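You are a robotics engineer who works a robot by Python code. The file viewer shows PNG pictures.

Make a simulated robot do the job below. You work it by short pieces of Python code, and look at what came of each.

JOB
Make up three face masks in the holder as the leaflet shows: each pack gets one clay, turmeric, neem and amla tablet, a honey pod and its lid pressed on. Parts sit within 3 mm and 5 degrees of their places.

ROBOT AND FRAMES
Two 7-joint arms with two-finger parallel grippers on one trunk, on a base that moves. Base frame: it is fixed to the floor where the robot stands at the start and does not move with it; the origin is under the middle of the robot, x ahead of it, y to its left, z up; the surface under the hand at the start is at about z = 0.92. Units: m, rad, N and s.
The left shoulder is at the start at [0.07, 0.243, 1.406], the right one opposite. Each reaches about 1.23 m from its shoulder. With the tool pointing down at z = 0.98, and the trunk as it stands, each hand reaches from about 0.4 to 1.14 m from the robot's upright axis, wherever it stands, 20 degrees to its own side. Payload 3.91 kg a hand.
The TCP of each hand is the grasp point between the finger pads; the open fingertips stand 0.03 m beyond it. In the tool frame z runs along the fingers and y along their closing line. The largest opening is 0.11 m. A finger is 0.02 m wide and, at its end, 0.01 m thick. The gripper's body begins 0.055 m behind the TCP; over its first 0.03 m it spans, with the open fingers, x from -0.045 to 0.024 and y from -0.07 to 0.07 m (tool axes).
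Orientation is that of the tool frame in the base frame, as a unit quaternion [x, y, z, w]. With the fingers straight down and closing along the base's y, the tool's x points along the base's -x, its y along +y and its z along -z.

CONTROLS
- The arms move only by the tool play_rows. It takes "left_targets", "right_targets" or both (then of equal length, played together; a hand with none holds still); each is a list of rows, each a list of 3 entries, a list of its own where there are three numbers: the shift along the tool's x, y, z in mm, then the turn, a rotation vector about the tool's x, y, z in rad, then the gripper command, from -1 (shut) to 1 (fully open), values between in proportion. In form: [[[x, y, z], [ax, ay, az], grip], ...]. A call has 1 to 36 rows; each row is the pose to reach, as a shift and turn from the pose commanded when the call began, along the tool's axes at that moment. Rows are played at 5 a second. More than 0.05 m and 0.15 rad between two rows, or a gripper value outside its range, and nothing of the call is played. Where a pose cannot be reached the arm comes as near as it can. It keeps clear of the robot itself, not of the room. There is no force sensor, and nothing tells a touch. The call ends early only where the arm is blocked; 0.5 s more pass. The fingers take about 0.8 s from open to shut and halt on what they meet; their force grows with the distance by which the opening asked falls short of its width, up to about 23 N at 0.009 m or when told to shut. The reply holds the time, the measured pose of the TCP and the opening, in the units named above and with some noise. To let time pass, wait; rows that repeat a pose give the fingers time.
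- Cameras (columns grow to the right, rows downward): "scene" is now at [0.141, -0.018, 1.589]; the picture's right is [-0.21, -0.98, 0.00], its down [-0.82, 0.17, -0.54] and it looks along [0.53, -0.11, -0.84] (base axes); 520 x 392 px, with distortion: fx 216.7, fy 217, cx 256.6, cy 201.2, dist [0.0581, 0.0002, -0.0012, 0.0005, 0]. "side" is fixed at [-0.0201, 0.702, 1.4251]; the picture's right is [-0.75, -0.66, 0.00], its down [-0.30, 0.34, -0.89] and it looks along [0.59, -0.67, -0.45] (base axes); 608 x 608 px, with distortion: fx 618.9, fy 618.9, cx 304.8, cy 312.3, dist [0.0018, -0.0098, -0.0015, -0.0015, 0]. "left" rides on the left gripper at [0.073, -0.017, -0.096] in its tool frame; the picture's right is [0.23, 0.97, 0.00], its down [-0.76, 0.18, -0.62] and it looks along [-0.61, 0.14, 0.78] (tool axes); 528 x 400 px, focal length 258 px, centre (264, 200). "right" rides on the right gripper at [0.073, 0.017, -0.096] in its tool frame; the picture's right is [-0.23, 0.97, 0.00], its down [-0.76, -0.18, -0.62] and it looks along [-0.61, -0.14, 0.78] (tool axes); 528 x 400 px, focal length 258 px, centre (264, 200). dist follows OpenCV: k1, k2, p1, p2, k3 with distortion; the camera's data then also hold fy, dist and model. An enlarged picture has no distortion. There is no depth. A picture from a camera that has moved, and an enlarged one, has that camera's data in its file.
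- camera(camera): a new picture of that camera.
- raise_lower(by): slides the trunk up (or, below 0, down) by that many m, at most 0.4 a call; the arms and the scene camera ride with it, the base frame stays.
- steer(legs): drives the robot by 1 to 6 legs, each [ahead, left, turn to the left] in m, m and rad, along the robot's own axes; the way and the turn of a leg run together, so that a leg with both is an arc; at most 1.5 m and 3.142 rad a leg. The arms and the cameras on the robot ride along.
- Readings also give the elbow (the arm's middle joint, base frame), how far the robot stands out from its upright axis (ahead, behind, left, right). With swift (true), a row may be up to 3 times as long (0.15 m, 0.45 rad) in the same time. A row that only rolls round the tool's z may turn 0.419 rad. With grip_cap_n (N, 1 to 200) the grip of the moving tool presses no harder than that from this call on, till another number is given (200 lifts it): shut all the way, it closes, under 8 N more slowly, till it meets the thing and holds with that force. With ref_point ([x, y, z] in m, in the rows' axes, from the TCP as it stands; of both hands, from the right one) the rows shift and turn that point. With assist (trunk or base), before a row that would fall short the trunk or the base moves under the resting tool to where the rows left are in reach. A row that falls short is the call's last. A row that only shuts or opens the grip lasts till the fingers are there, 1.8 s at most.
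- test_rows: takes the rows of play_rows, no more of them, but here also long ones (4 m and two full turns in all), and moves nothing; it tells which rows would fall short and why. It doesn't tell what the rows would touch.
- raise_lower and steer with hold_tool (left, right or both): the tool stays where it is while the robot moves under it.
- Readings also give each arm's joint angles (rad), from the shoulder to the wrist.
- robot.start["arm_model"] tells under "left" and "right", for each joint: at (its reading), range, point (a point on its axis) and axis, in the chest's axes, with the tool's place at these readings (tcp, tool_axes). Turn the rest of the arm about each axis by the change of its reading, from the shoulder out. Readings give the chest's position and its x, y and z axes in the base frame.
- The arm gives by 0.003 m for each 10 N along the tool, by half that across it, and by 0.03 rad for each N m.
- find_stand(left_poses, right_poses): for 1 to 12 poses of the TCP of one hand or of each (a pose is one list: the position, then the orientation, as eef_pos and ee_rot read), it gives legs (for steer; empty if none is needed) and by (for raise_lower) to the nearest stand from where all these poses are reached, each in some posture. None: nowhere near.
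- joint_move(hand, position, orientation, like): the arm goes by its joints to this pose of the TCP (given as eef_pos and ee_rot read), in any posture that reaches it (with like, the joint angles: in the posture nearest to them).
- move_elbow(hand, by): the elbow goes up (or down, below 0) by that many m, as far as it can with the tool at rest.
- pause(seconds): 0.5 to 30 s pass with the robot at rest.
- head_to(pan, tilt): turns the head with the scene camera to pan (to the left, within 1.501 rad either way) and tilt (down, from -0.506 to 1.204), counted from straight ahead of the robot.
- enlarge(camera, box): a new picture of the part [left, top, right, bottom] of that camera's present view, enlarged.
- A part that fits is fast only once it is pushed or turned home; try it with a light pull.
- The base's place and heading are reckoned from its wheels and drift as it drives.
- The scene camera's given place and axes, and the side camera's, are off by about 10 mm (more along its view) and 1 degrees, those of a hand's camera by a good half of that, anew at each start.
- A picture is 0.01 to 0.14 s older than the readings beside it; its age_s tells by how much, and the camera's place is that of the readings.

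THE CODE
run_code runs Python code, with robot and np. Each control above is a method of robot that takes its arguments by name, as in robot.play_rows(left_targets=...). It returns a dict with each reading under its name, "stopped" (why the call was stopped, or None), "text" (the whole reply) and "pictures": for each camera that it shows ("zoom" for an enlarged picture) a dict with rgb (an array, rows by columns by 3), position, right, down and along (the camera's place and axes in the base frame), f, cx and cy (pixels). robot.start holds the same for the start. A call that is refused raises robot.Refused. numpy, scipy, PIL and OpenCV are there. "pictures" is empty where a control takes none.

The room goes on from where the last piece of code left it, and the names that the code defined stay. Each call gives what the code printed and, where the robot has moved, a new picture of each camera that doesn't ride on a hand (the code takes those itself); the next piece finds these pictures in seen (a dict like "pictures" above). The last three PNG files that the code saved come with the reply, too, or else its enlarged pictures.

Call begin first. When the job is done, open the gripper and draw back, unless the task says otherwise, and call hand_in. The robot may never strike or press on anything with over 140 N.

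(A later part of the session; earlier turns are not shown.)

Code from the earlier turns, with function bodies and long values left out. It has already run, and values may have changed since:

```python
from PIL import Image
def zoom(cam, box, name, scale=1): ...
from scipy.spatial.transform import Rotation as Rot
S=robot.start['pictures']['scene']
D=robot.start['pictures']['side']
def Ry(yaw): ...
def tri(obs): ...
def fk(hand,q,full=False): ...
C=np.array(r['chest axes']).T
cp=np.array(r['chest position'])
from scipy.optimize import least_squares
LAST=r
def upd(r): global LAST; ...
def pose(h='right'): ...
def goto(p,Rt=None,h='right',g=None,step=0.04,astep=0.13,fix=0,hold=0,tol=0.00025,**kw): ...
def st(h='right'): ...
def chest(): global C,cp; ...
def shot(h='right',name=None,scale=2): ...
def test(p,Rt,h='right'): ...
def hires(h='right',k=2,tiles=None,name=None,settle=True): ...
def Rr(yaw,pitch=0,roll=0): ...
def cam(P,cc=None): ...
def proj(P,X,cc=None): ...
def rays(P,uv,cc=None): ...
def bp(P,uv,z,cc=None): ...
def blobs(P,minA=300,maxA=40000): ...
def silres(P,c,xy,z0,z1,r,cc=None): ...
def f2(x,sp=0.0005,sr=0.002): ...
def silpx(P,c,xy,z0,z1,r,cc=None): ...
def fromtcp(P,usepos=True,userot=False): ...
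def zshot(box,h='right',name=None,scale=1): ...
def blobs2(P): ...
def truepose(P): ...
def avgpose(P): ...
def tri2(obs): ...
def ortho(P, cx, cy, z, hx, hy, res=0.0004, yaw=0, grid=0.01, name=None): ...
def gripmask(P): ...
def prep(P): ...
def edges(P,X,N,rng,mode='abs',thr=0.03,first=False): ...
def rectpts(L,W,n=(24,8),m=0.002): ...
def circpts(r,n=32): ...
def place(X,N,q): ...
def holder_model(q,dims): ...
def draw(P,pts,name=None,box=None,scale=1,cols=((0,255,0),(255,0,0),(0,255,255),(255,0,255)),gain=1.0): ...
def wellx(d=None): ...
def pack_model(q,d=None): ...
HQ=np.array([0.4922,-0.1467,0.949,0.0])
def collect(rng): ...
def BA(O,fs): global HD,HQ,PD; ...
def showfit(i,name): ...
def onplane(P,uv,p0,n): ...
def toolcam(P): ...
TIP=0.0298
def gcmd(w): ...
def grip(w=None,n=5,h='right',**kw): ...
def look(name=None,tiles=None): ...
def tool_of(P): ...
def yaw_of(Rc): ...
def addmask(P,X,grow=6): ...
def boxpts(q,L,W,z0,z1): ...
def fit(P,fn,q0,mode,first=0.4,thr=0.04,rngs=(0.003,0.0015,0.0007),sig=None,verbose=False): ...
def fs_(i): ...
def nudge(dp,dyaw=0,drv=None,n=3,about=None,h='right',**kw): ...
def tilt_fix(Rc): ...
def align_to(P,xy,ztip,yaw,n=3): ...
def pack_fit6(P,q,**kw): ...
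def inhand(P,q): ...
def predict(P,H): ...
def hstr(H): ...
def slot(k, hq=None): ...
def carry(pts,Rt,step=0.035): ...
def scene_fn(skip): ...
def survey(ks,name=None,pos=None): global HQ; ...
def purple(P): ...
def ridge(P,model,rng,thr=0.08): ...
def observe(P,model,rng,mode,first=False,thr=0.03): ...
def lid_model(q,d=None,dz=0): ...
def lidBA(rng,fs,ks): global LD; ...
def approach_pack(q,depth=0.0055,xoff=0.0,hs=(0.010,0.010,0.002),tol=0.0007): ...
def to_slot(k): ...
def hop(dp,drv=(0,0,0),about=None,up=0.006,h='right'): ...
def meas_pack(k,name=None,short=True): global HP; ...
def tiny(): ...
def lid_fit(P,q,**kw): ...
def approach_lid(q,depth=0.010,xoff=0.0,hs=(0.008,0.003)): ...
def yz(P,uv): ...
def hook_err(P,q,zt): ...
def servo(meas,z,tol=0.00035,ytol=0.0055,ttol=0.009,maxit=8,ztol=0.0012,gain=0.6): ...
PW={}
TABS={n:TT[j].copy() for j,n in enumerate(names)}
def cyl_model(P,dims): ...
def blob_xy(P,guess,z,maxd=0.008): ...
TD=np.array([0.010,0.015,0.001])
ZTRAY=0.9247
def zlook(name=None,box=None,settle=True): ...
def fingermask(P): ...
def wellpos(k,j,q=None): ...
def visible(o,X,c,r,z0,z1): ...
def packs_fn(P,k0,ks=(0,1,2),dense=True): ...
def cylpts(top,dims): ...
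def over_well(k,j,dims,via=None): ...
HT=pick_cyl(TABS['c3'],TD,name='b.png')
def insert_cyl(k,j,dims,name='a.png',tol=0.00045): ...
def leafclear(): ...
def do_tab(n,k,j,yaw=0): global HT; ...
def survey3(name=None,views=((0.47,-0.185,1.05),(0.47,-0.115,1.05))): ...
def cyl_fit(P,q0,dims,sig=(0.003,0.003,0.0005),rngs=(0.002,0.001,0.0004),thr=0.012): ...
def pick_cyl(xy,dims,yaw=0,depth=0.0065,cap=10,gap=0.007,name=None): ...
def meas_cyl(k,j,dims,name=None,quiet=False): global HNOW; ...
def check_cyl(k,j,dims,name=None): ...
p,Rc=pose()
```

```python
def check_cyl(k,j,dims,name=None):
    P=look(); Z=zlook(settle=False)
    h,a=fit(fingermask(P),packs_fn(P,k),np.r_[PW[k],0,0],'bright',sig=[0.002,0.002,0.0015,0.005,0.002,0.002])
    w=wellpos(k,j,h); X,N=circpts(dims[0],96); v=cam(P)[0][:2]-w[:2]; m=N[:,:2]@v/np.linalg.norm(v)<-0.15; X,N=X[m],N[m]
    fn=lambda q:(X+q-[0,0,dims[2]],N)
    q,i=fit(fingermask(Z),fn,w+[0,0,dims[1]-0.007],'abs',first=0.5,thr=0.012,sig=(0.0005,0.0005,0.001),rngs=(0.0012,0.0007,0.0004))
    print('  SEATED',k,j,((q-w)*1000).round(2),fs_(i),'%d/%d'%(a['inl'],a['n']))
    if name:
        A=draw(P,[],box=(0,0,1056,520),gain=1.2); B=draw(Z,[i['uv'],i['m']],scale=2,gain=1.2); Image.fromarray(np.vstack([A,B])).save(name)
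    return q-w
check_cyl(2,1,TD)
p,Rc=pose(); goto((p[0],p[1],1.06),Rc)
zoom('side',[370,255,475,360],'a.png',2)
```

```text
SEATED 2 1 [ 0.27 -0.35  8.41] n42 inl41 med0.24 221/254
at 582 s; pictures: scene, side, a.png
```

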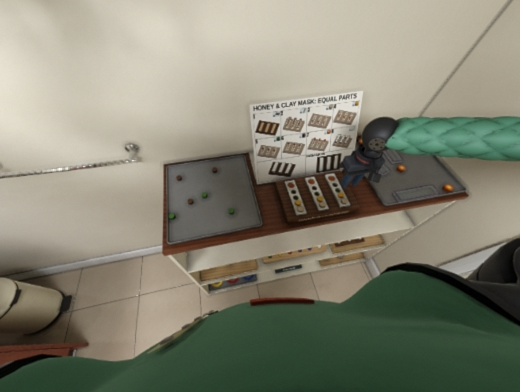

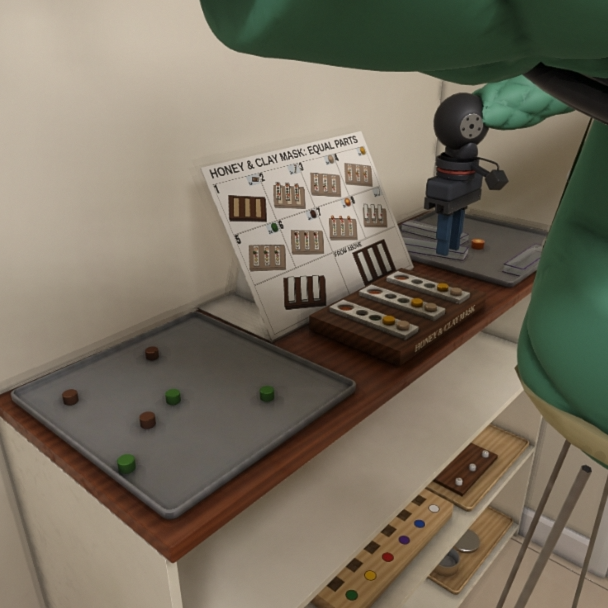

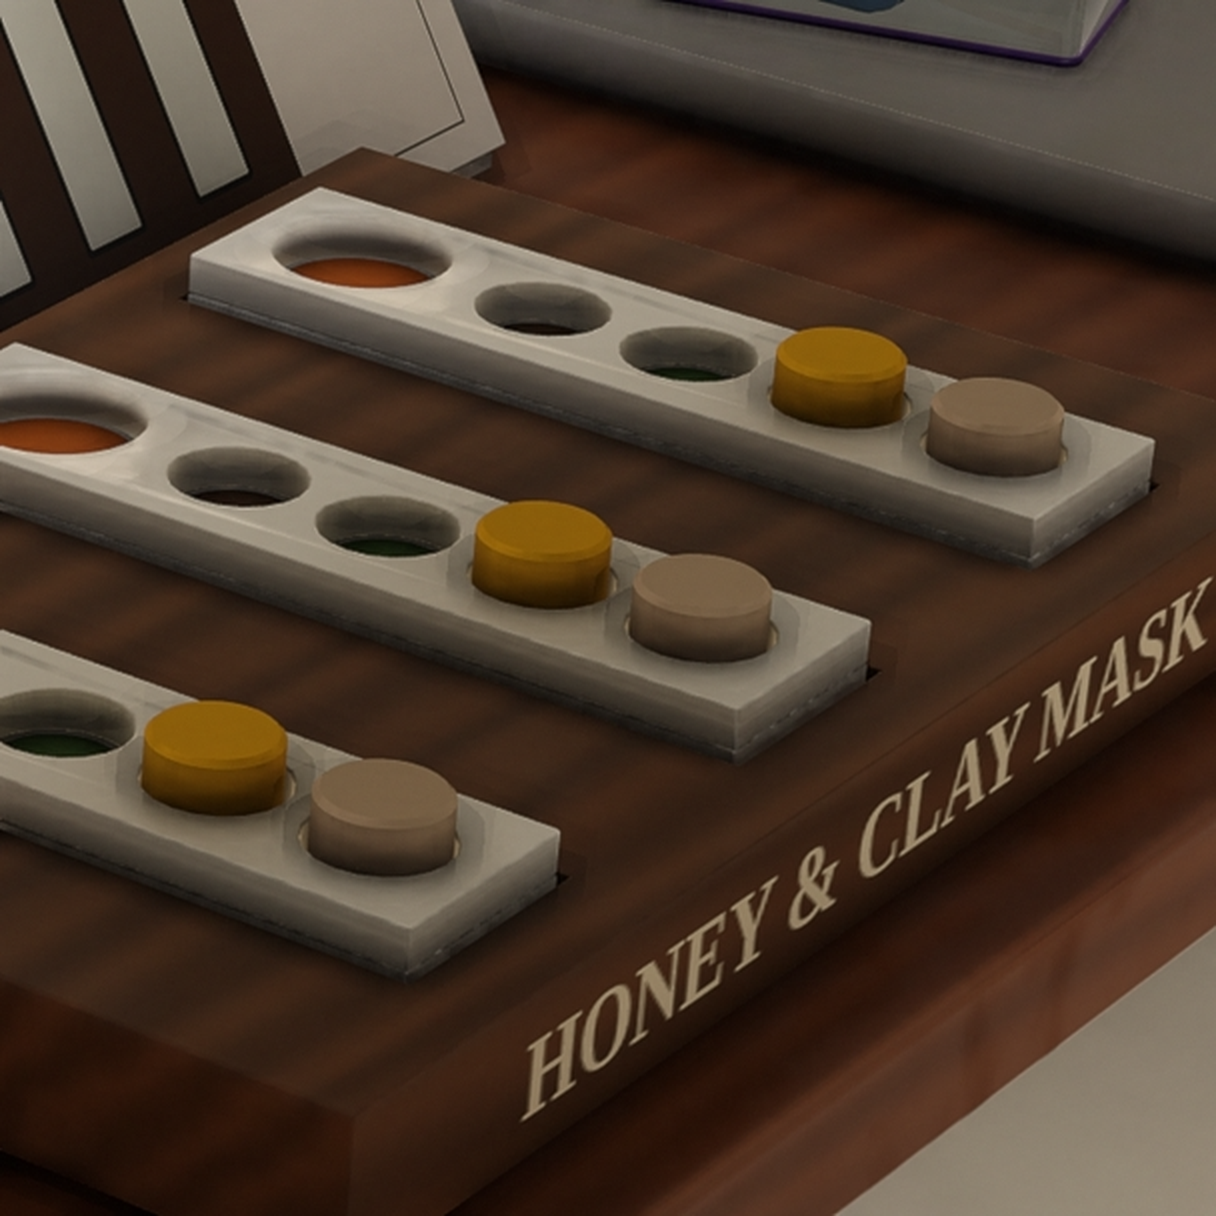

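```python
Ps=survey3()
do_tab('g2',0,2); do_tab('g1',1,2); do_tab('g3',2,2,yaw=1.45)
p,Rc=pose(); goto((p[0],p[1],1.06),Rc)
zoom('side',[355,245,470,360],'c.png',1.7)
```

```text
pack 0 shift [[-0.03, -0.0], [-0.04, -0.03]] vs slot [0.52 0.59] -0.07
pack 1 shift [[0.22, 0.04], [0.19, 0.02]] vs slot [1.15 0.16] 0.19
pack 2 shift [[-0.12, -0.06], [-0.11, -0.04]] vs slot [0.29 0.5 ] -0.08
== g2 0 2
  leaflet clearance (axis) 0.274 [0.4523, -0.3102, 1.2799]
  pick [0.4935 0.1903 0.9397] n98 inl91 med0.12 [ 0.3  0.7 -9.9] [-0.04 -0.18  0.12]
  pick [0.4932 0.1902 0.9401] n91 inl84 med0.13 [ 0.6  1.2 -8.6] [-0.04 -0.23  0.09]
  pick [0.4935 0.1904 0.9399] n97 inl89 med0.16 [ 0.7  0.5 -0.1] [-0.15 -0.16  0.1 ]
  held w 0.0192 [-0.64  0.2  23.45] [ 0.02  0.17 23.67] n50 inl47 med0.51
  leaflet 0.246
  t612 err [ 0.06  0.34 10.83] wide [-0.05  0.35 10.88] | inl 53 311/346 38/38 | slip [ 0.04 -0.09 -0.24]
  t614 err [0.25 1.37 3.67] wide [0.11 1.38 3.71] | inl 50 292/319 31/33 | slip [ 0.08 -0.03 -0.32]
  t615 err [0.17 0.11 3.31] wide [0.03 0.11 3.34] | inl 48 290/316 31/31 | slip [ 0.06 -0.09 -0.27]
  t617 err [ 0.42  0.12 -2.49] wide [ 0.38  0.11 -2.49] | inl 42 270/294 24/24 | slip [ 0.03 -0.1  -0.23]
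  t618 err [ 0.13  0.27 -7.33] wide [-0.07  0.28 -7.34] | inl 31 257/281 25/25 | slip [ 0.43 -0.37 -0.43]
  SEATED 0 2 [-0.11  0.5   7.88] n40 inl38 med0.18 327/360
== g1 1 2
  leaflet clearance (axis) 0.217 [0.5001, -0.2175, 1.285]
  pick [0.5864 0.2811 0.9397] n99 inl94 med0.11 [-2.5 -0.1 -7. ] [0.06 0.09 0.12]
  pick [0.5867 0.2812 0.9405] n98 inl91 med0.12 [ 0.1 -0.2 -9.9] [0.09 0.11 0.13]
  pick [0.5853 0.2813 0.9436] n75 inl59 med0.66 [-0.5 -0.4  2.6] [0.13 0.18 0.03]
Traceback (most recent call last):
  File "code61", line 3, in <module>
    do_tab('g2',0,2); do_tab('g1',1,2); do_tab('g3',2,2,yaw=1.45)
                      ~~~~~~^^^^^^^^^^
  File "code57", line 13, in do_tab
    HT=pick_cyl(t,TD,yaw=yaw,name='b.png'); print('  leaflet',leafclear())
  File "code59", line 16, in pick_cyl
    assert i['inl']>30 and abs(q[2]-top)<0.003
           ^^^^^^^^^^^^^^^^^^^^^^^^^^^^^^^^^^^
AssertionError
at 633 s; pictures: scene, side, a.png, b.png
```

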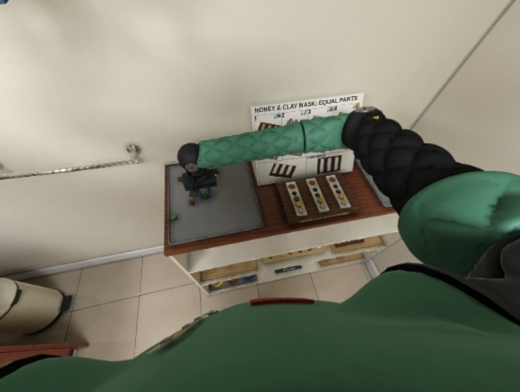

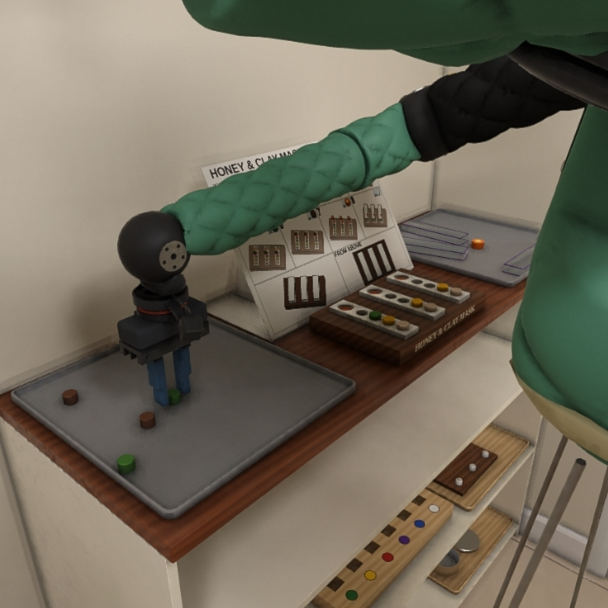

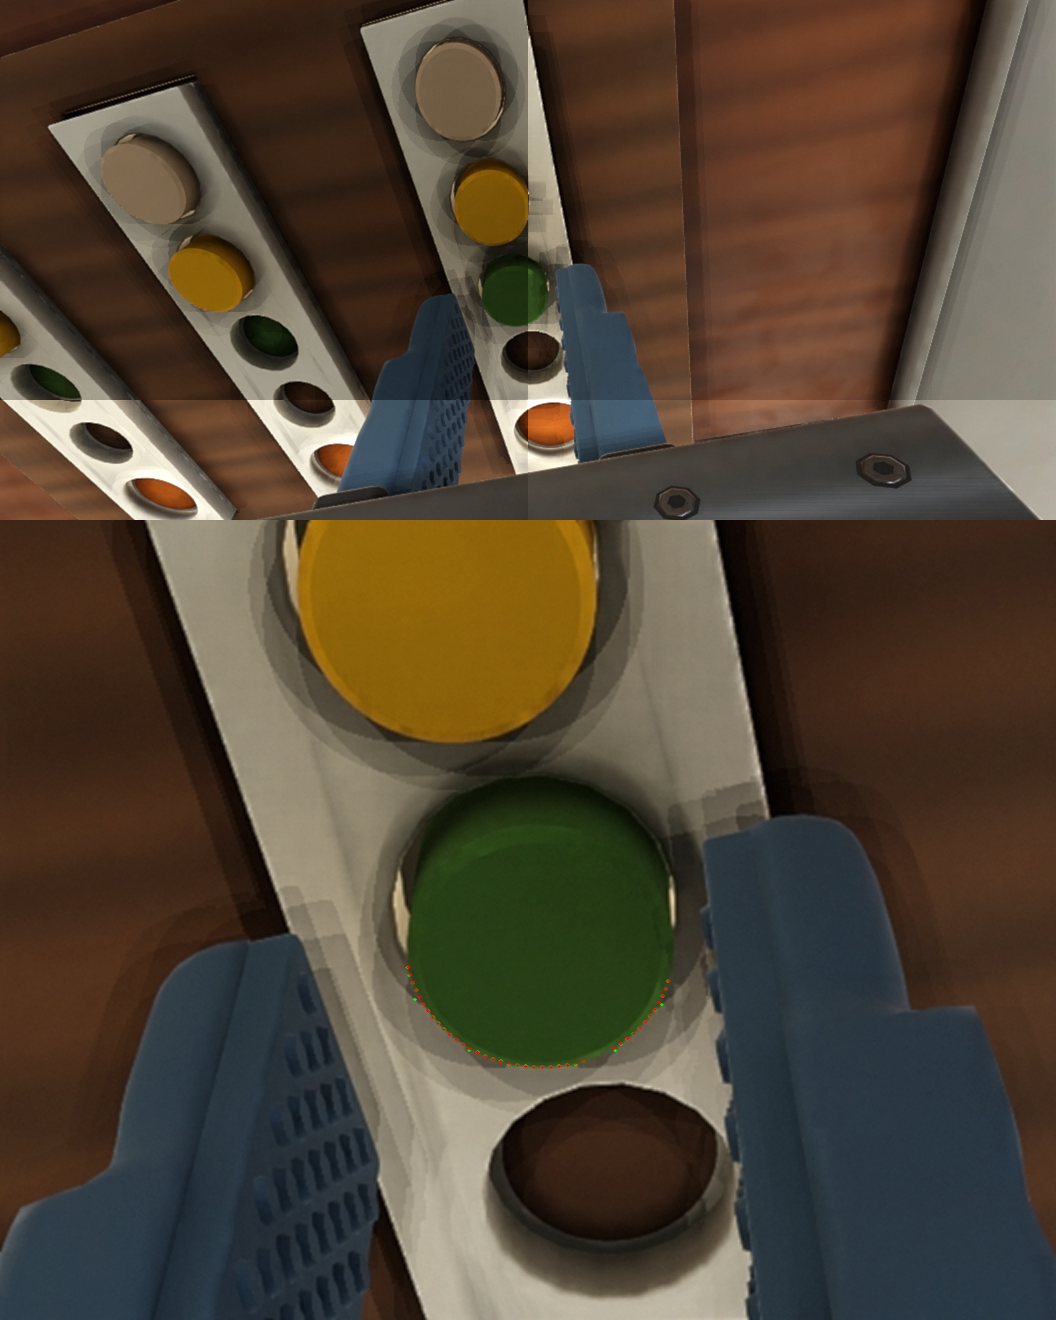

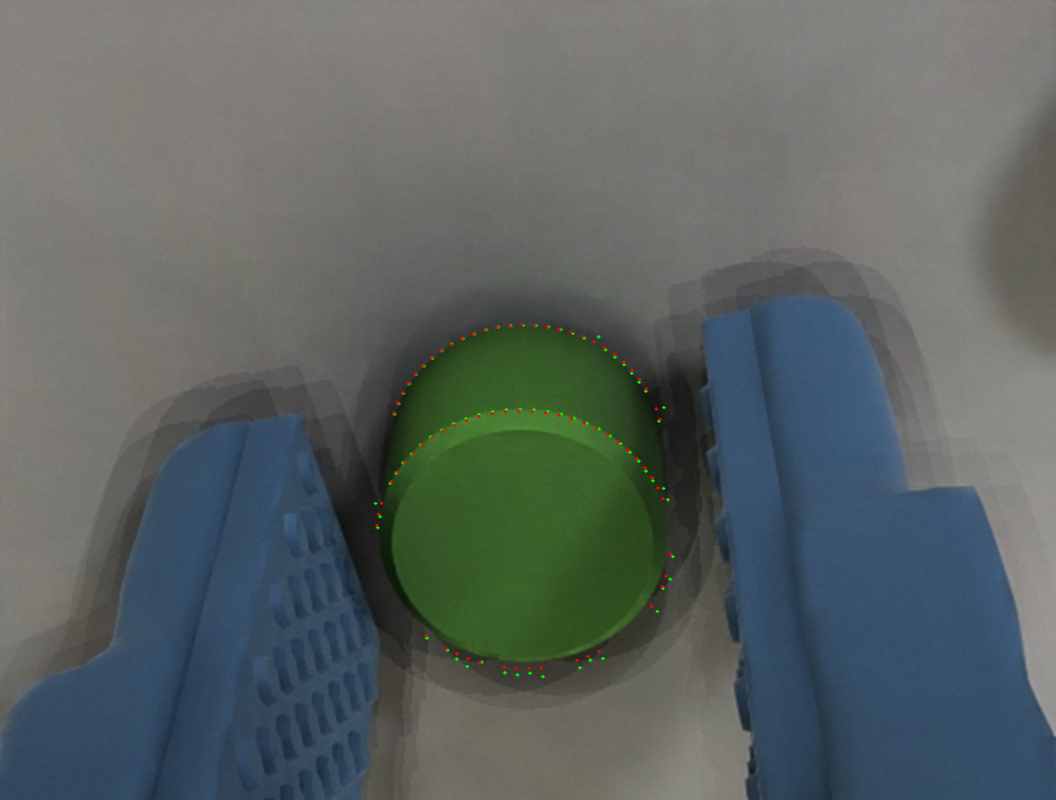

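```python
def chroma(P):
    prep(P); L=P['_L']; Lc=(L-L.mean(2,keepdims=True))*2; return dict(P,_L=Lc,_I=Lc)
def cyl_fit(P,q0,dims,sig=(0.003,0.003,0.0005),rngs=(0.002,0.001,0.0004),thr=0.012):
    fn=cyl_model(P,dims); fn.c=np.array(q0[:2]); q0=np.array(q0)
    def sil(q):
        X,N=fn(q); v=cam(P)[0][:2]-fn.c; cs=N[:,:2]@v/np.linalg.norm(v); top=X[:,2]>q[2]-0.003
        m=~top|(cs<0.05); return X[m],N[m]
    q,i=fit(chroma(P),sil,q0,'abs',first=False,thr=thr,sig=sig,rngs=rngs)
    idx,uv,n2=observe(P,fn(q),0.00028,'abs',0.5,thr); k=P['f']/516.8; fs=0.5*k
    if len(idx)<8: return q,i
    def f(x):
        e=((proj(P,fn(x)[0][idx])-uv)*n2).sum(1)/fs
        return np.r_[np.sign(e)*np.sqrt(np.log1p(e**2))*fs/0.5/k,(x-q0)/np.array(sig)]
    q=least_squares(f,q,x_scale=sig,max_nfev=25).x
    m=proj(P,fn(q)[0][idx]); e=np.abs(((m-uv)*n2).sum(1))
    return q,dict(n=len(idx),med=round(float(np.median(e)),2),inl=int((e<0.8*k).sum()),uv=uv,m=m)
Z=zlook(); q,i=cyl_fit(fingermask(Z),np.r_[0.5867,0.2812,0.9405],TD,sig=(0.003,0.003,0.001)); print(q,fs_(i))
draw(Z,[i['uv'],i['m']],'a.png',scale=2,gain=1.5); print(align_to(Z,q[:2],q[2]-0.0065,0))
```

```text
[0.58656473 0.28086257 0.94067747] n97 inl91 med0.13
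(array([ 0.00073966, -0.00081626, -0.00025035]), array([0.00223524, 0.00321685, 0.00049837]), array([0.58582507, 0.28167883, 0.93442783]))
at 634 s; pictures: scene, side, a.png
```

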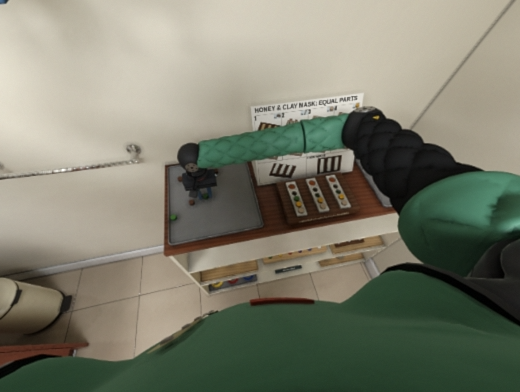

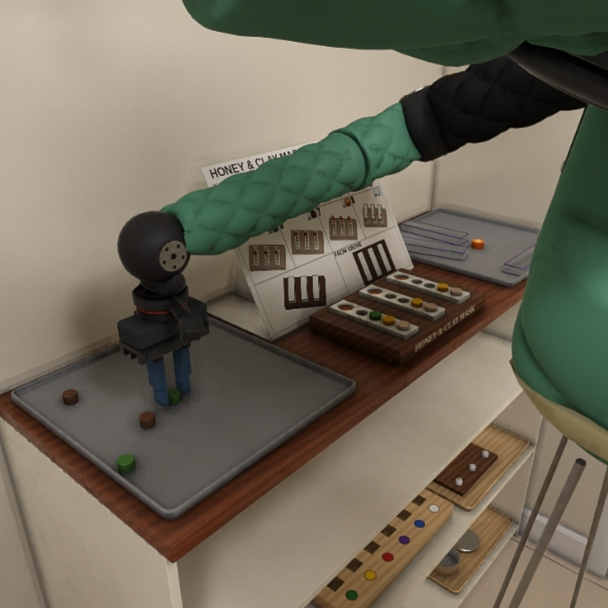

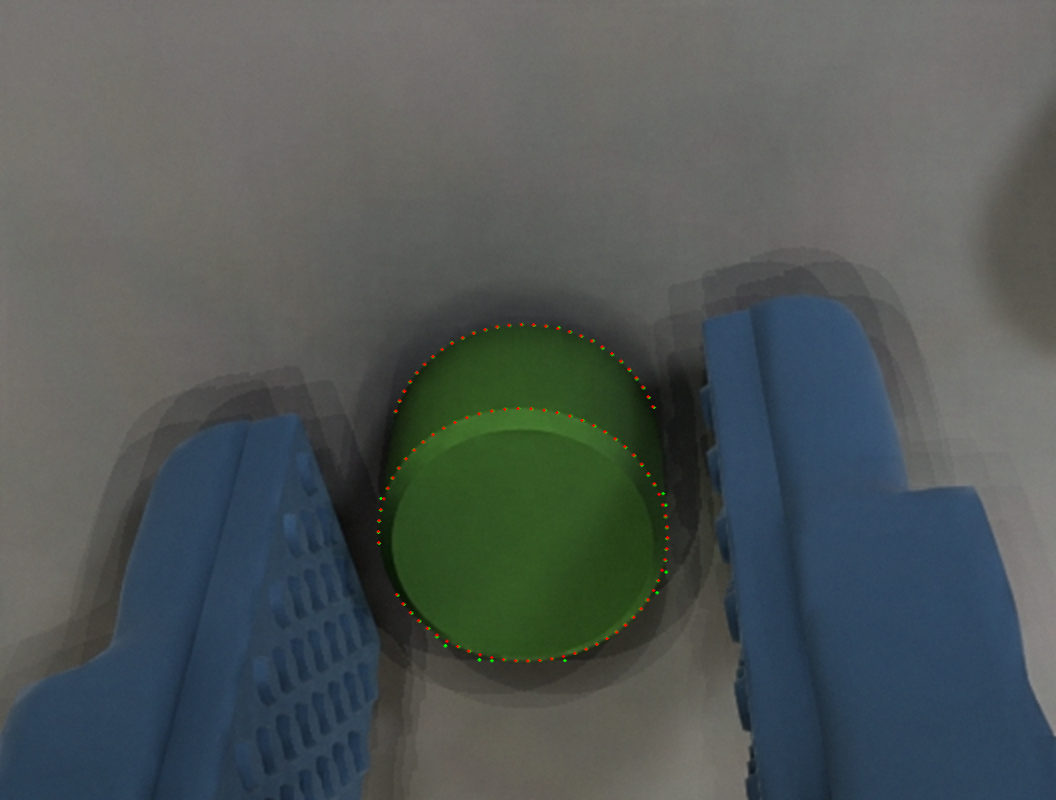

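```python
HT=pick_cyl(TABS['g1'],TD,name='b.png'); p,Rc=pose()
over_well(1,2,TD,via=[(min(p[0],0.56),p[1],1.04),(0.5,0.1,1.04)]); insert_cyl(1,2,TD)
do_tab('g3',2,2,yaw=1.45)
p,Rc=pose(); goto((p[0],p[1],1.06),Rc)
zoom('side',[345,240,475,370],'c.png',1.7)
```

```text
pick [0.5866 0.2811 0.9404] n101 inl98 med0.10 [-1.   0.1 -7.8] [ 0.23 -0.11  0.07]
  pick [0.5875 0.2809 0.9402] n101 inl94 med0.12 [ 0.5 -0.4 -9.3] [ 0.2  -0.03  0.07]
  pick [0.5865 0.2819 0.9396] n97 inl91 med0.12 [ 0.2 -0.7  0.2] [ 0.23 -0.06  0.07]
  held w 0.0189 [-0.24  0.2  23.08] [-0.82  0.09 23.14] n56 inl54 med0.24
  t652 err [ 1.94 -0.03  8.16] wide [ 1.93 -0.01  8.18] | inl 52 299/359 36/36 | slip [ 0.11  0.13 -0.33]
  t653 err [-0.62 -0.37  2.69] wide [-0.51 -0.35  2.69] | inl 50 292/331 24/24 | slip [ 0.11  0.09 -0.34]
  t655 err [-0.3   0.41  2.32] wide [-0.2   0.42  2.32] | inl 47 286/329 24/24 | slip [ 0.11  0.12 -0.34]
  t656 err [ 0.99 -0.25 -1.42] wide [ 1.02 -0.24 -1.42] | inl 52 272/316 23/23 | slip [-0.03  0.12 -0.19]
  t658 err [ 0.48 -0.53 -6.63] wide [ 0.4  -0.51 -6.65] | inl 39 271/307 23/23 | slip [-0.05  0.05 -0.02]
  SEATED 1 2 [ 0.08 -0.5   8.24] n41 inl37 med0.21 322/374
== g3 2 2
  leaflet clearance (axis) 0.254 [0.5439, -0.091, 1.3238]
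  pick [0.5177 0.4035 0.94  ] n99 inl95 med0.14 [ 1.1  0.2 -8.1] [ 0.05 -0.11  0.03]
  pick [0.5167 0.4044 0.9408] n91 inl86 med0.16 [ -1.    1.1 -10.2] [ 0.13 -0.06  0.08]
  pick [0.518  0.4046 0.9404] n95 inl90 med0.19 [-0.5  1.8  1.1] [ 0.04 -0.06 -0.02]
  pick [0.5171 0.4044 0.9395] n99 inl93 med0.21 [ 0.3 -0.9 -0.2] [ 0.04 -0.11  0.04]
  held w 0.0192 [ 0.82  0.2  23.52] [ 1.32  0.15 23.58] n56 inl55 med0.13
  leaflet 0.239
  t691 err [-0.49 -0.78  9.28] wide [-0.51 -0.78  9.29] | inl 46 199/234 36/36 | slip [ 0.07  0.08 -0.06]
  t692 err [-0.89 -1.32  2.78] wide [-0.84 -1.32  2.76] | inl 53 175/204 27/27 | slip [ 0.04  0.07 -0.03]
  t694 err [ 0.02 -0.12  1.96] wide [ 0.12 -0.12  1.95] | inl 52 178/208 26/26 | slip [ 0.06  0.05 -0.06]
  t695 err [ 0.7   0.36 -1.59] wide [ 0.79  0.37 -1.59] | inl 58 168/195 22/22 | slip [-0.01  0.05  0.02]
  t697 err [ 0.57 -0.02 -7.17] wide [ 0.48 -0.02 -7.2 ] | inl 35 151/180 23/23 | slip [-0.04  0.09  0.15]
  SEATED 2 2 [0.25 0.04 8.01] n44 inl42 med0.17 213/251
at 701 s; pictures: scene, side, b.png, a.png, c.png
```

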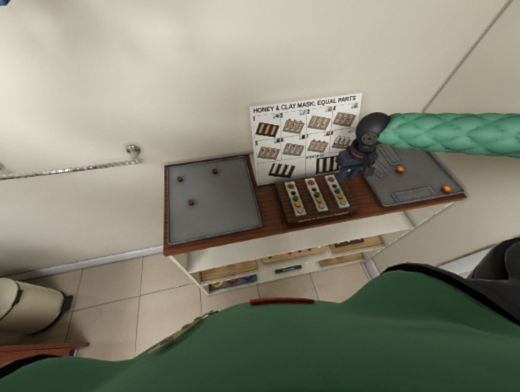

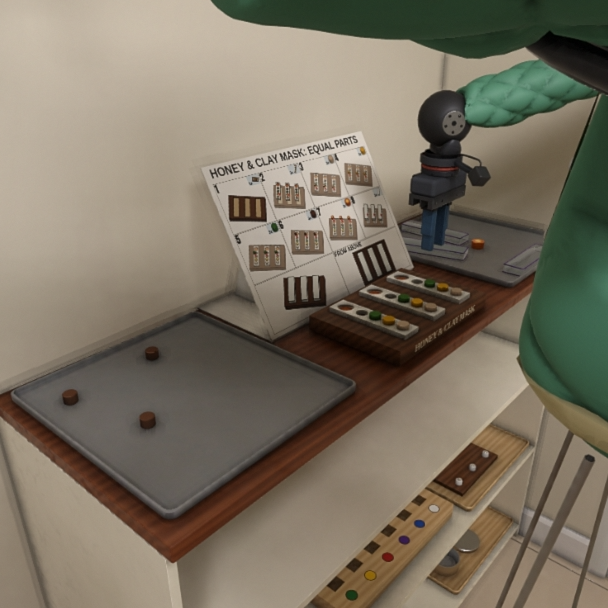

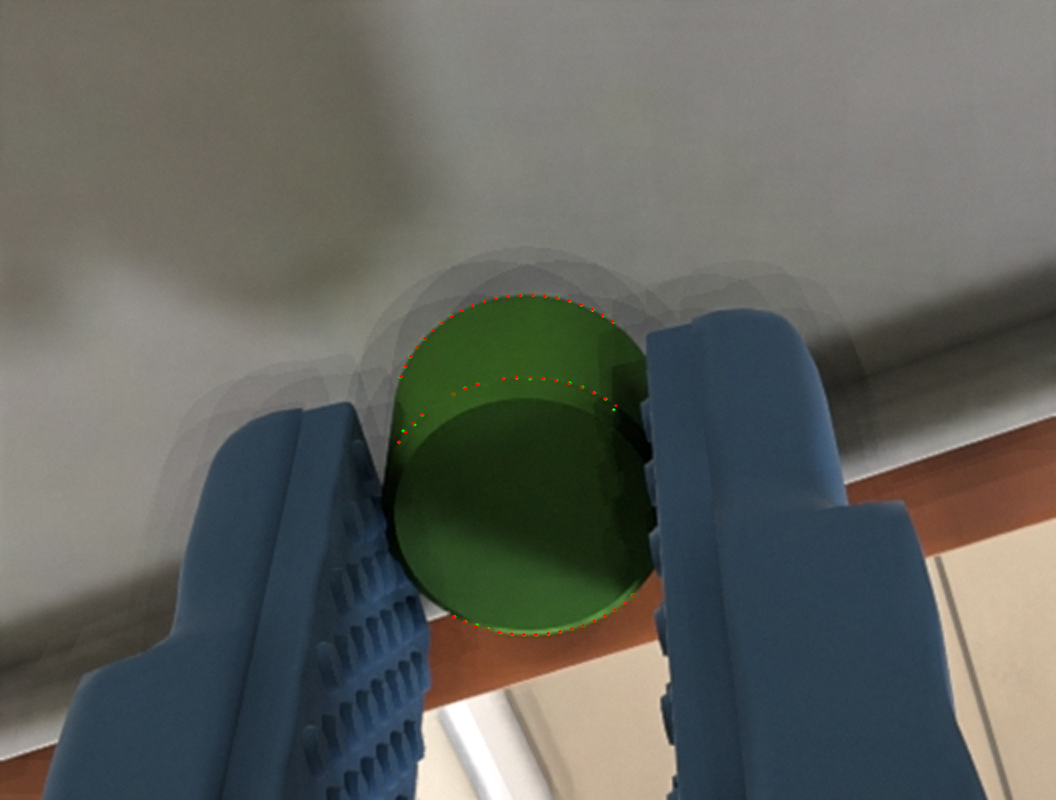

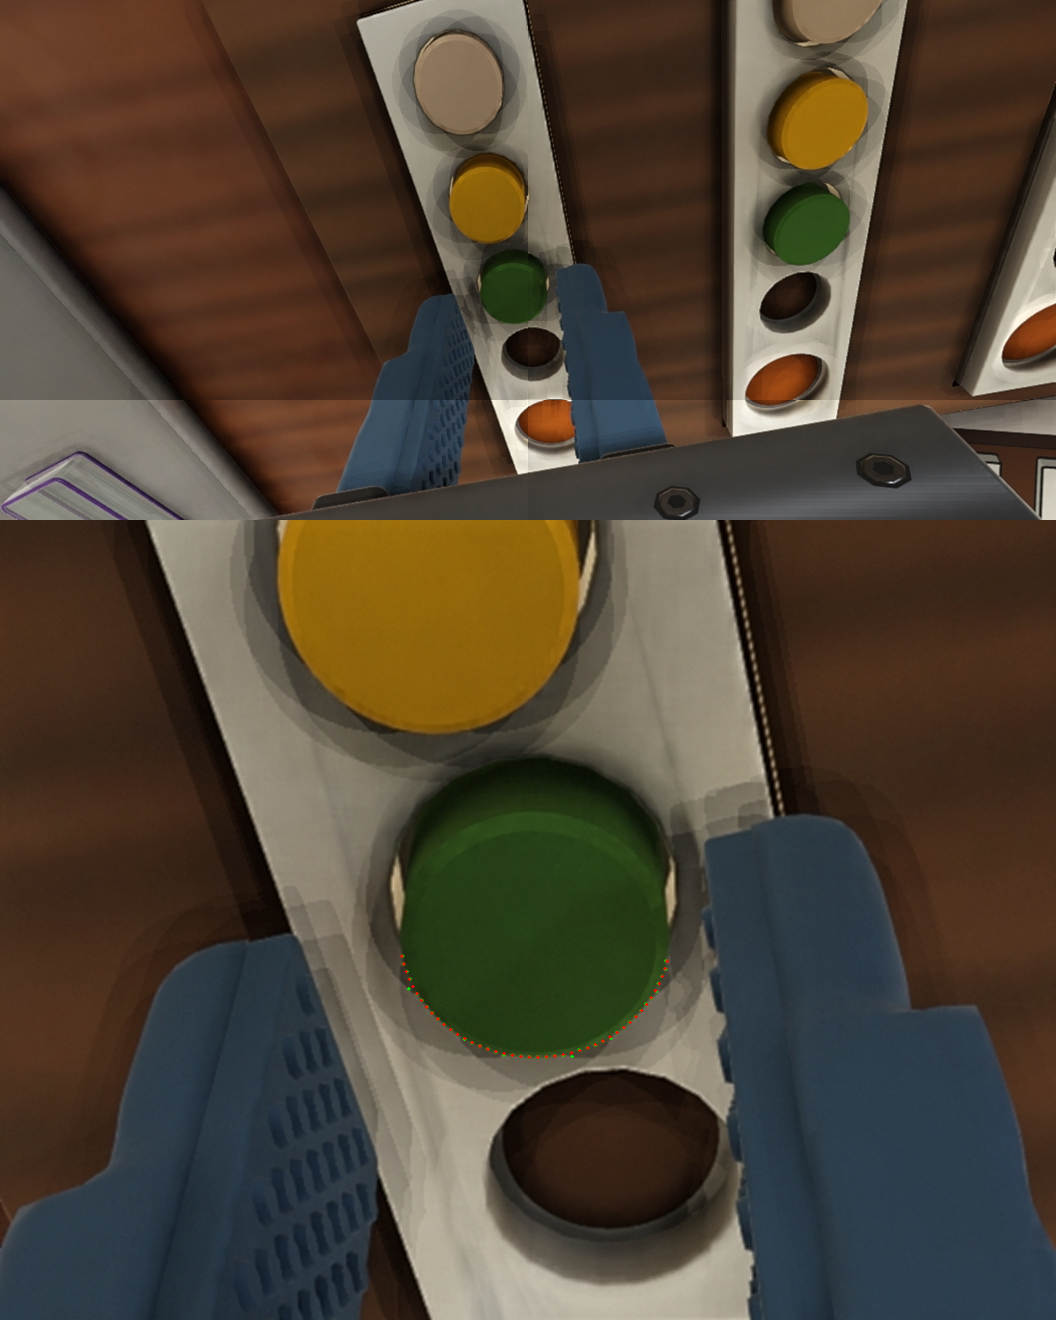

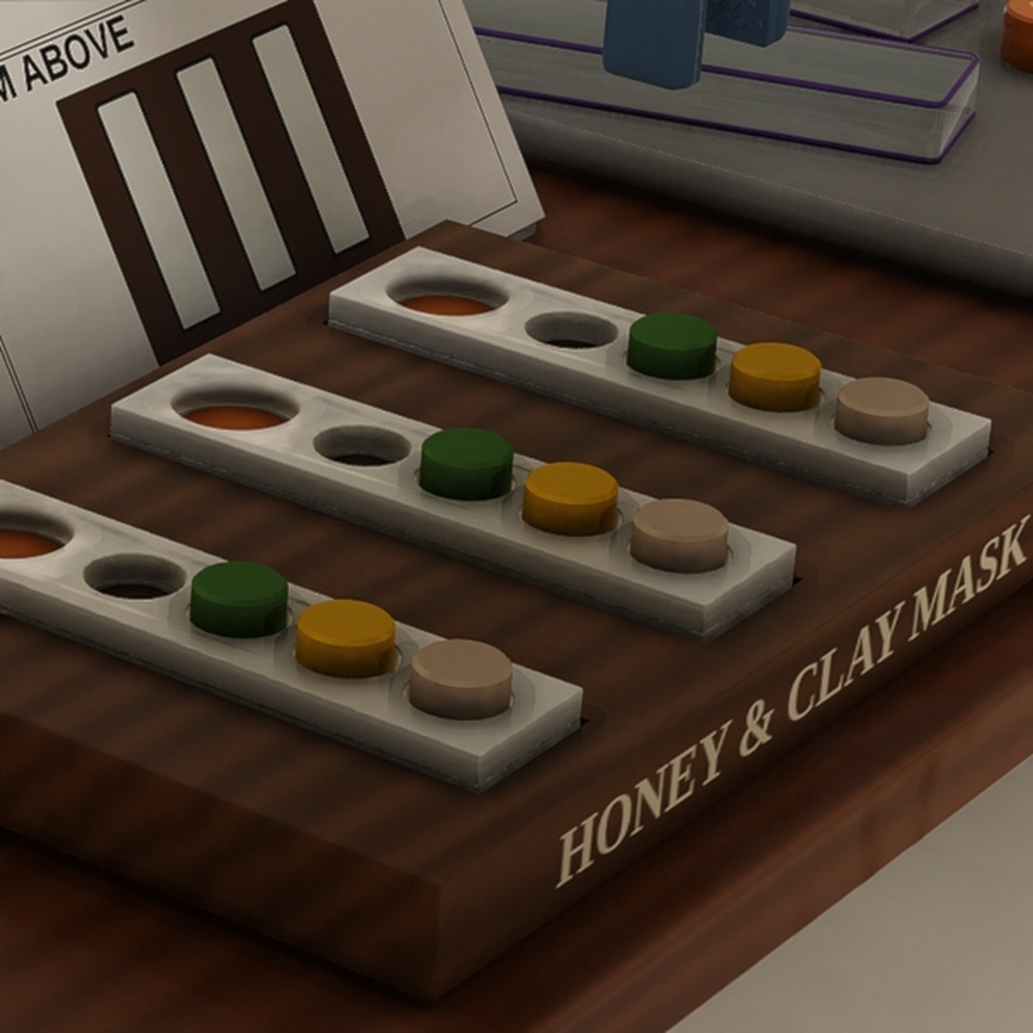

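```python
Ps=survey3(); print(LAST['trunk travel left (down, up)'])
do_tab('b3',0,3); do_tab('b2',1,3); do_tab('b1',2,3)
p,Rc=pose(); goto((p[0],p[1],1.06),Rc)
zoom('side',[325,235,475,385],'c.png',1.7)
```

```text
pack 0 shift [[0.05, 0.01], [0.02, -0.02]] vs slot [0.56 0.58] -0.06
pack 1 shift [[-0.0, 0.04], [0.01, 0.02]] vs slot [1.15 0.2 ] 0.21
pack 2 shift [[0.01, -0.09], [0.05, -0.11]] vs slot [0.32 0.39] -0.12
[-0.903, 0.037]
== b3 0 3
  leaflet clearance (axis) 0.227 [0.513, -0.1646, 1.2743]
  pick [0.5694 0.3368 0.9398] n100 inl99 med0.08 [  1.5  -0.5 -10.3] [ 0.25  0.38 -0.18]
  pick [0.5692 0.3371 0.9398] n100 inl97 med0.12 [-0.4  0.5 -9.4] [ 0.22  0.38 -0.15]
  pick [0.569  0.3365 0.9398] n101 inl98 med0.10 [-1.1  0.1  2. ] [ 0.25  0.34 -0.23]
  pick [0.5694 0.3362 0.9403] n100 inl93 med0.10 [-1.1 -0.3  1. ] [ 0.25  0.35 -0.27]
  pick [0.5692 0.3363 0.9402] n100 inl96 med0.08 [ 0.2  0.1 -0. ] [ 0.25  0.36 -0.19]
  held w 0.0191 [-0.22  0.2  23.34] [-0.45  0.21 23.61] n57 inl57 med0.21
  leaflet 0.211
  t737 err [1.01 2.12 9.77] wide [0.96 2.06 9.77] | inl 48 257/292 31/32 | slip [-0.12 -0.07  0.39]
  t738 err [ 0.55 -0.77  3.  ] wide [ 0.44 -0.82  2.98] | inl 44 240/274 24/28 | slip [-0.03 -0.    0.15]
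  t740 err [-0.2  -0.24  2.77] wide [-0.36 -0.28  2.75] | inl 49 237/272 20/24 | slip [-0.07 -0.06  0.27]
  t741 err [ 0.   -0.1  -2.06] wide [-0.38 -0.12 -2.08] | inl 53 226/271 21/22 | slip [0.   0.01 0.13]
  t743 err [ 0.08 -0.54 -6.74] wide [-0.22 -0.61 -6.75] | inl 47 216/255 22/23 | slip [ 0.16 -0.09 -0.09]
  SEATED 0 3 [-0.26 -0.6   8.03] n44 inl44 med0.12 258/292
== b2 1 3
  leaflet clearance (axis) 0.185 [0.5294, -0.1017, 1.2921]
  pick [0.6938 0.3747 0.939 ] n101 inl97 med0.10 [-1.2 -2.4 -8.3] [ 0.05  0.29 -0.  ]
  pick [0.6941 0.3744 0.9402] n100 inl95 med0.08 [ -0.5   0.4 -10.3] [-0.    0.3  -0.04]
  pick [0.6933 0.3745 0.9397] n95 inl91 med0.10 [-0.1  0.9  0.7] [ 0.01  0.29 -0.05]
  held w 0.019 [ 0.07  0.2  22.59] [ 0.02  0.15 22.69] n56 inl55 med0.14
  leaflet 0.167
  t773 err [-0.21 -0.17  9.82] wide [-0.15 -0.15  9.8 ] | inl 48 255/304 31/33 | slip [-0.06 -0.01  0.21]
  t774 err [0.72 0.19 2.26] wide [0.76 0.19 2.24] | inl 47 232/287 25/29 | slip [-0.    0.03  0.05]
  t776 err [0.92 0.08 1.81] wide [0.96 0.08 1.79] | inl 45 235/289 25/29 | slip [0.01 0.05 0.03]
  t777 err [0.46 0.08 1.42] wide [0.14 0.09 1.39] | inl 44 233/289 20/23 | slip [-0.05 -0.01  0.17]
  t778 err [-0.26  0.15  2.03] wide [-0.63  0.16  2.  ] | inl 48 236/291 22/23 | slip [-0.01  0.    0.09]
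  t780 err [-1.5  -1.03 -2.16] wide [-1.65 -1.02 -2.18] | inl 47 226/281 18/18 | slip [-0.18  0.08  0.3 ]
  t781 err [-0.31 -0.42 -7.17] wide [-0.72 -0.41 -7.2 ] | inl 39 219/273 18/18 | slip [ 0.1   0.07 -0.09]
  SEATED 1 3 [-0.55 -0.42  7.38] n44 inl43 med0.07 239/292
== b1 2 3
  leaflet clearance (axis) 0.134 [0.5011, -0.2341, 1.3042]
  pick [0.7068 0.2272 0.9402] n100 inl96 med0.09 [-2.8 -0.1 -8. ] [-0.16  0.09  0.4 ]
  pick [0.7065 0.2268 0.9399] n100 inl95 med0.14 [  0.5   0.7 -10.3] [-0.09  0.15  0.41]
  pick [0.7075 0.228  0.9405] n100 inl94 med0.14 [-0.6  0.4  0.7] [-0.07  0.05  0.36]
  held w 0.0188 [ 0.56  0.2  22.6 ] [ 0.66  0.25 22.81] n45 inl41 med0.36
  leaflet 0.114
  t809 err [1.63 2.09 9.95] wide [ 2.76  2.13 10.02] | inl 44 133/181 33/33 | slip [-0.07 -0.04  0.26]
  t811 err [3.03 0.27 2.5 ] wide [4.08 0.28 2.52] | inl 50 130/166 28/32 | slip [-0.06 -0.06  0.19]
  t812 err [0.98 0.27 2.85] wide [0.97 0.31 2.86] | inl 40 131/168 23/27 | slip [-0.04 -0.05  0.23]
  t813 err [ 0.53 -0.64  2.64] wide [ 0.34 -0.61  2.62] | inl 43 131/169 21/22 | slip [-0.03 -0.07  0.2 ]
  t815 err [0.2  0.66 2.25] wide [0.32 0.68 2.27] | inl 44 132/170 20/21 | slip [-0.06 -0.05  0.23]
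  t816 err [0.22 0.12 1.63] wide [0.44 0.15 1.65] | inl 44 128/166 19/21 | slip [-0.06 -0.05  0.24]
  t818 err [-0.4   0.02 -1.22] wide [-0.1   0.01 -1.19] | inl 48 125/162 21/23 | slip [-0.04 -0.06  0.17]
  t819 err [-0.31  0.29 -7.06] wide [-0.42  0.27 -7.08] | inl 38 129/165 21/23 | slip [ 0.05 -0.15  0.03]
  SEATED 2 3 [-0.27  0.18  7.41] n43 inl43 med0.15 161/198
at 823 s; pictures: scene, side, b.png, a.png, c.png
```

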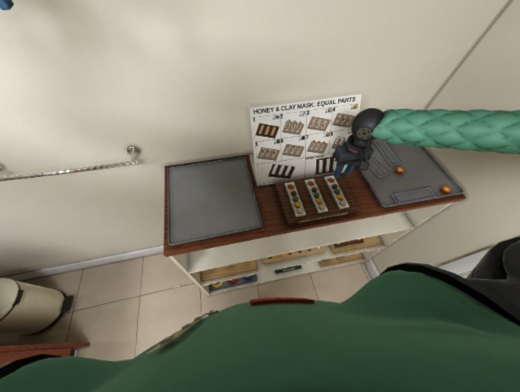

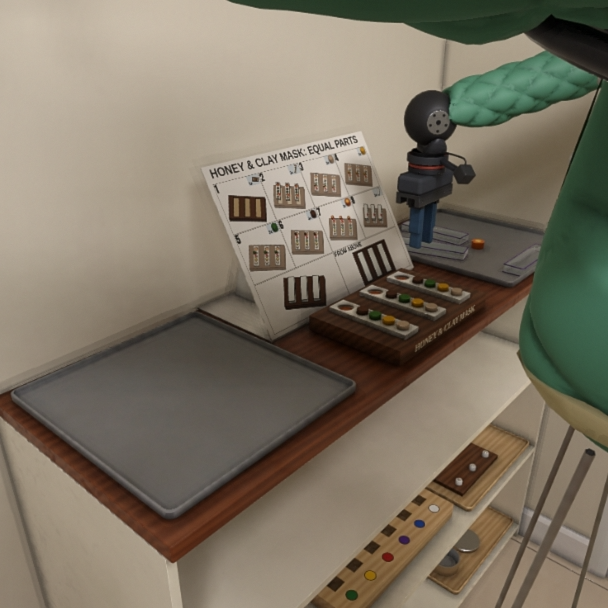

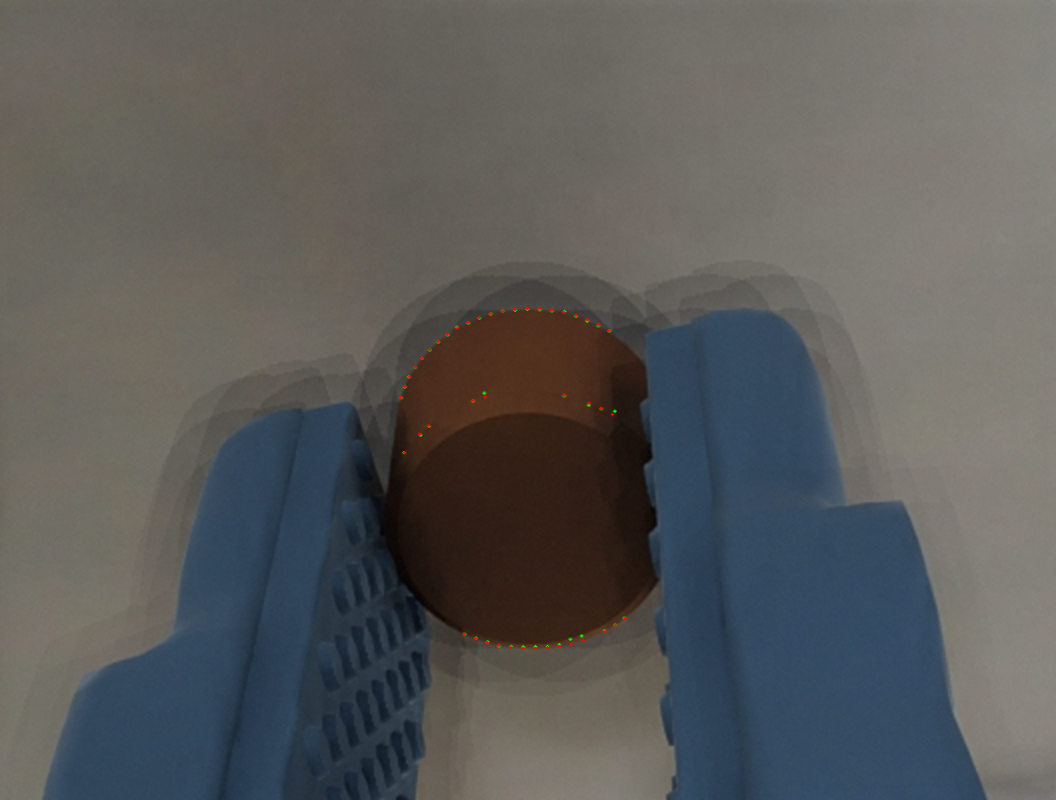

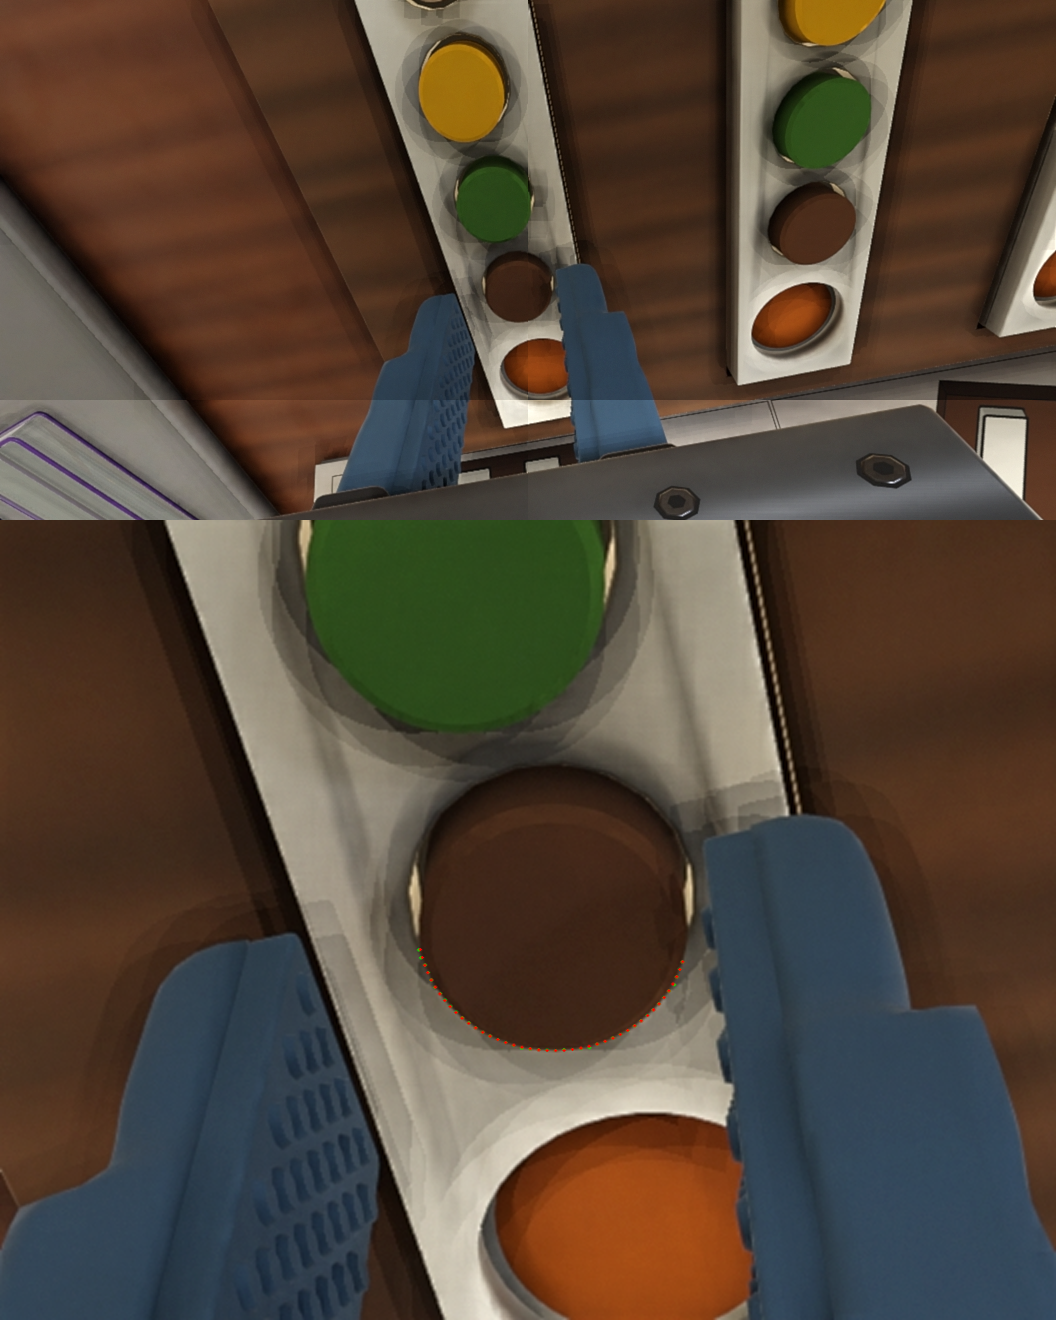

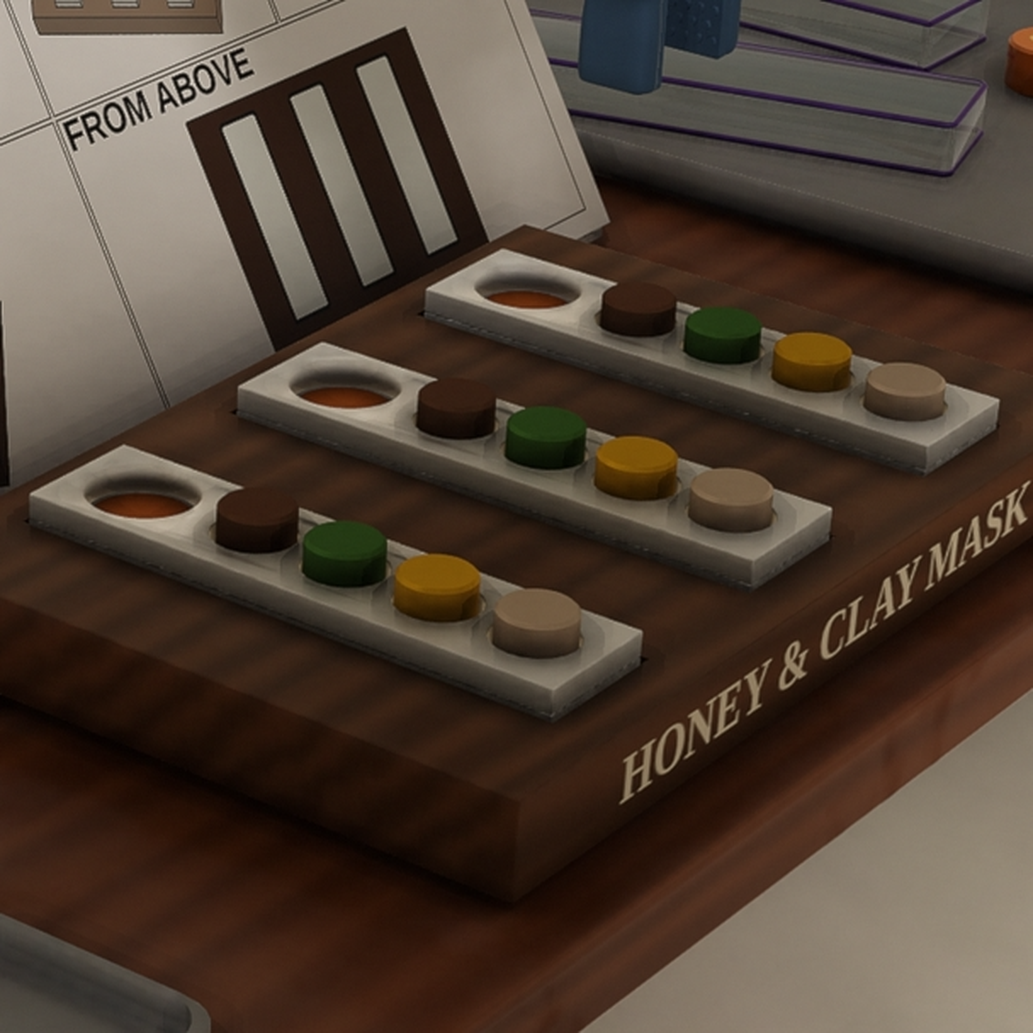

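```python
Ps=survey3(views=((0.47,-0.185,1.05),(0.47,-0.115,1.05)))
goto((0.52,-0.146,1.03),Ry(0)); P=look(); 
HW=[]
def box_at(P,X,k=4):
    uv=proj(P,X)[0]/2; w,h=528/k,400/k; x0=int(np.clip(uv[0]-w/2,0,528-w)); y0=int(np.clip(uv[1]-h/2,0,400-h)); return [x0,y0,x0+w,y0+h]
HW.append((P,zlook(box=box_at(P,wellpos(1,4)),settle=False,name='a.png')))
goto((0.53,-0.146,1.12),Ry(0)); print(test((0.56,-0.19,1.14),Rr(0,-0.45))); goto((0.56,-0.19,1.14),Rr(0,-0.45)); st()
P=look()
X7=tri([(S,271,153),(D,343,226)])[0]; print(X7)
Z=zlook(box=box_at(P,X7+[0.005,-0.012,0.012],3),settle=False)
Image.fromarray(Z['rgb'][::-1,::-1]).resize((1584,1200),Image.BICUBIC).save('b.png')
```

```text
pack 0 shift [[0.95, -0.02], [0.64, -0.06]] vs slot [1.35 0.54] -0.03
pack 1 shift [[-0.23, 0.01], [-0.28, 0.03]] vs slot [0.9  0.22] 0.23
pack 2 shift [[0.14, -0.04], [0.2, -0.04]] vs slot [0.49 0.35] -0.16
every row is in reach
right [ 0.557  -0.186   1.1397] rpy [ -0.22 -25.77  -0.07] w 0.1096 q [1.223, 1.377, -1.545, 2.304, 0.901, -1.141, 1.077] elb [0.1509, -0.5616, 1.4151] out [0.659, 0.27, 0.785, 0.85] t 833.8
[ 0.66660519 -0.18024586  1.0446187 ]
at 834 s; pictures: scene, side, a.png, b.png
```

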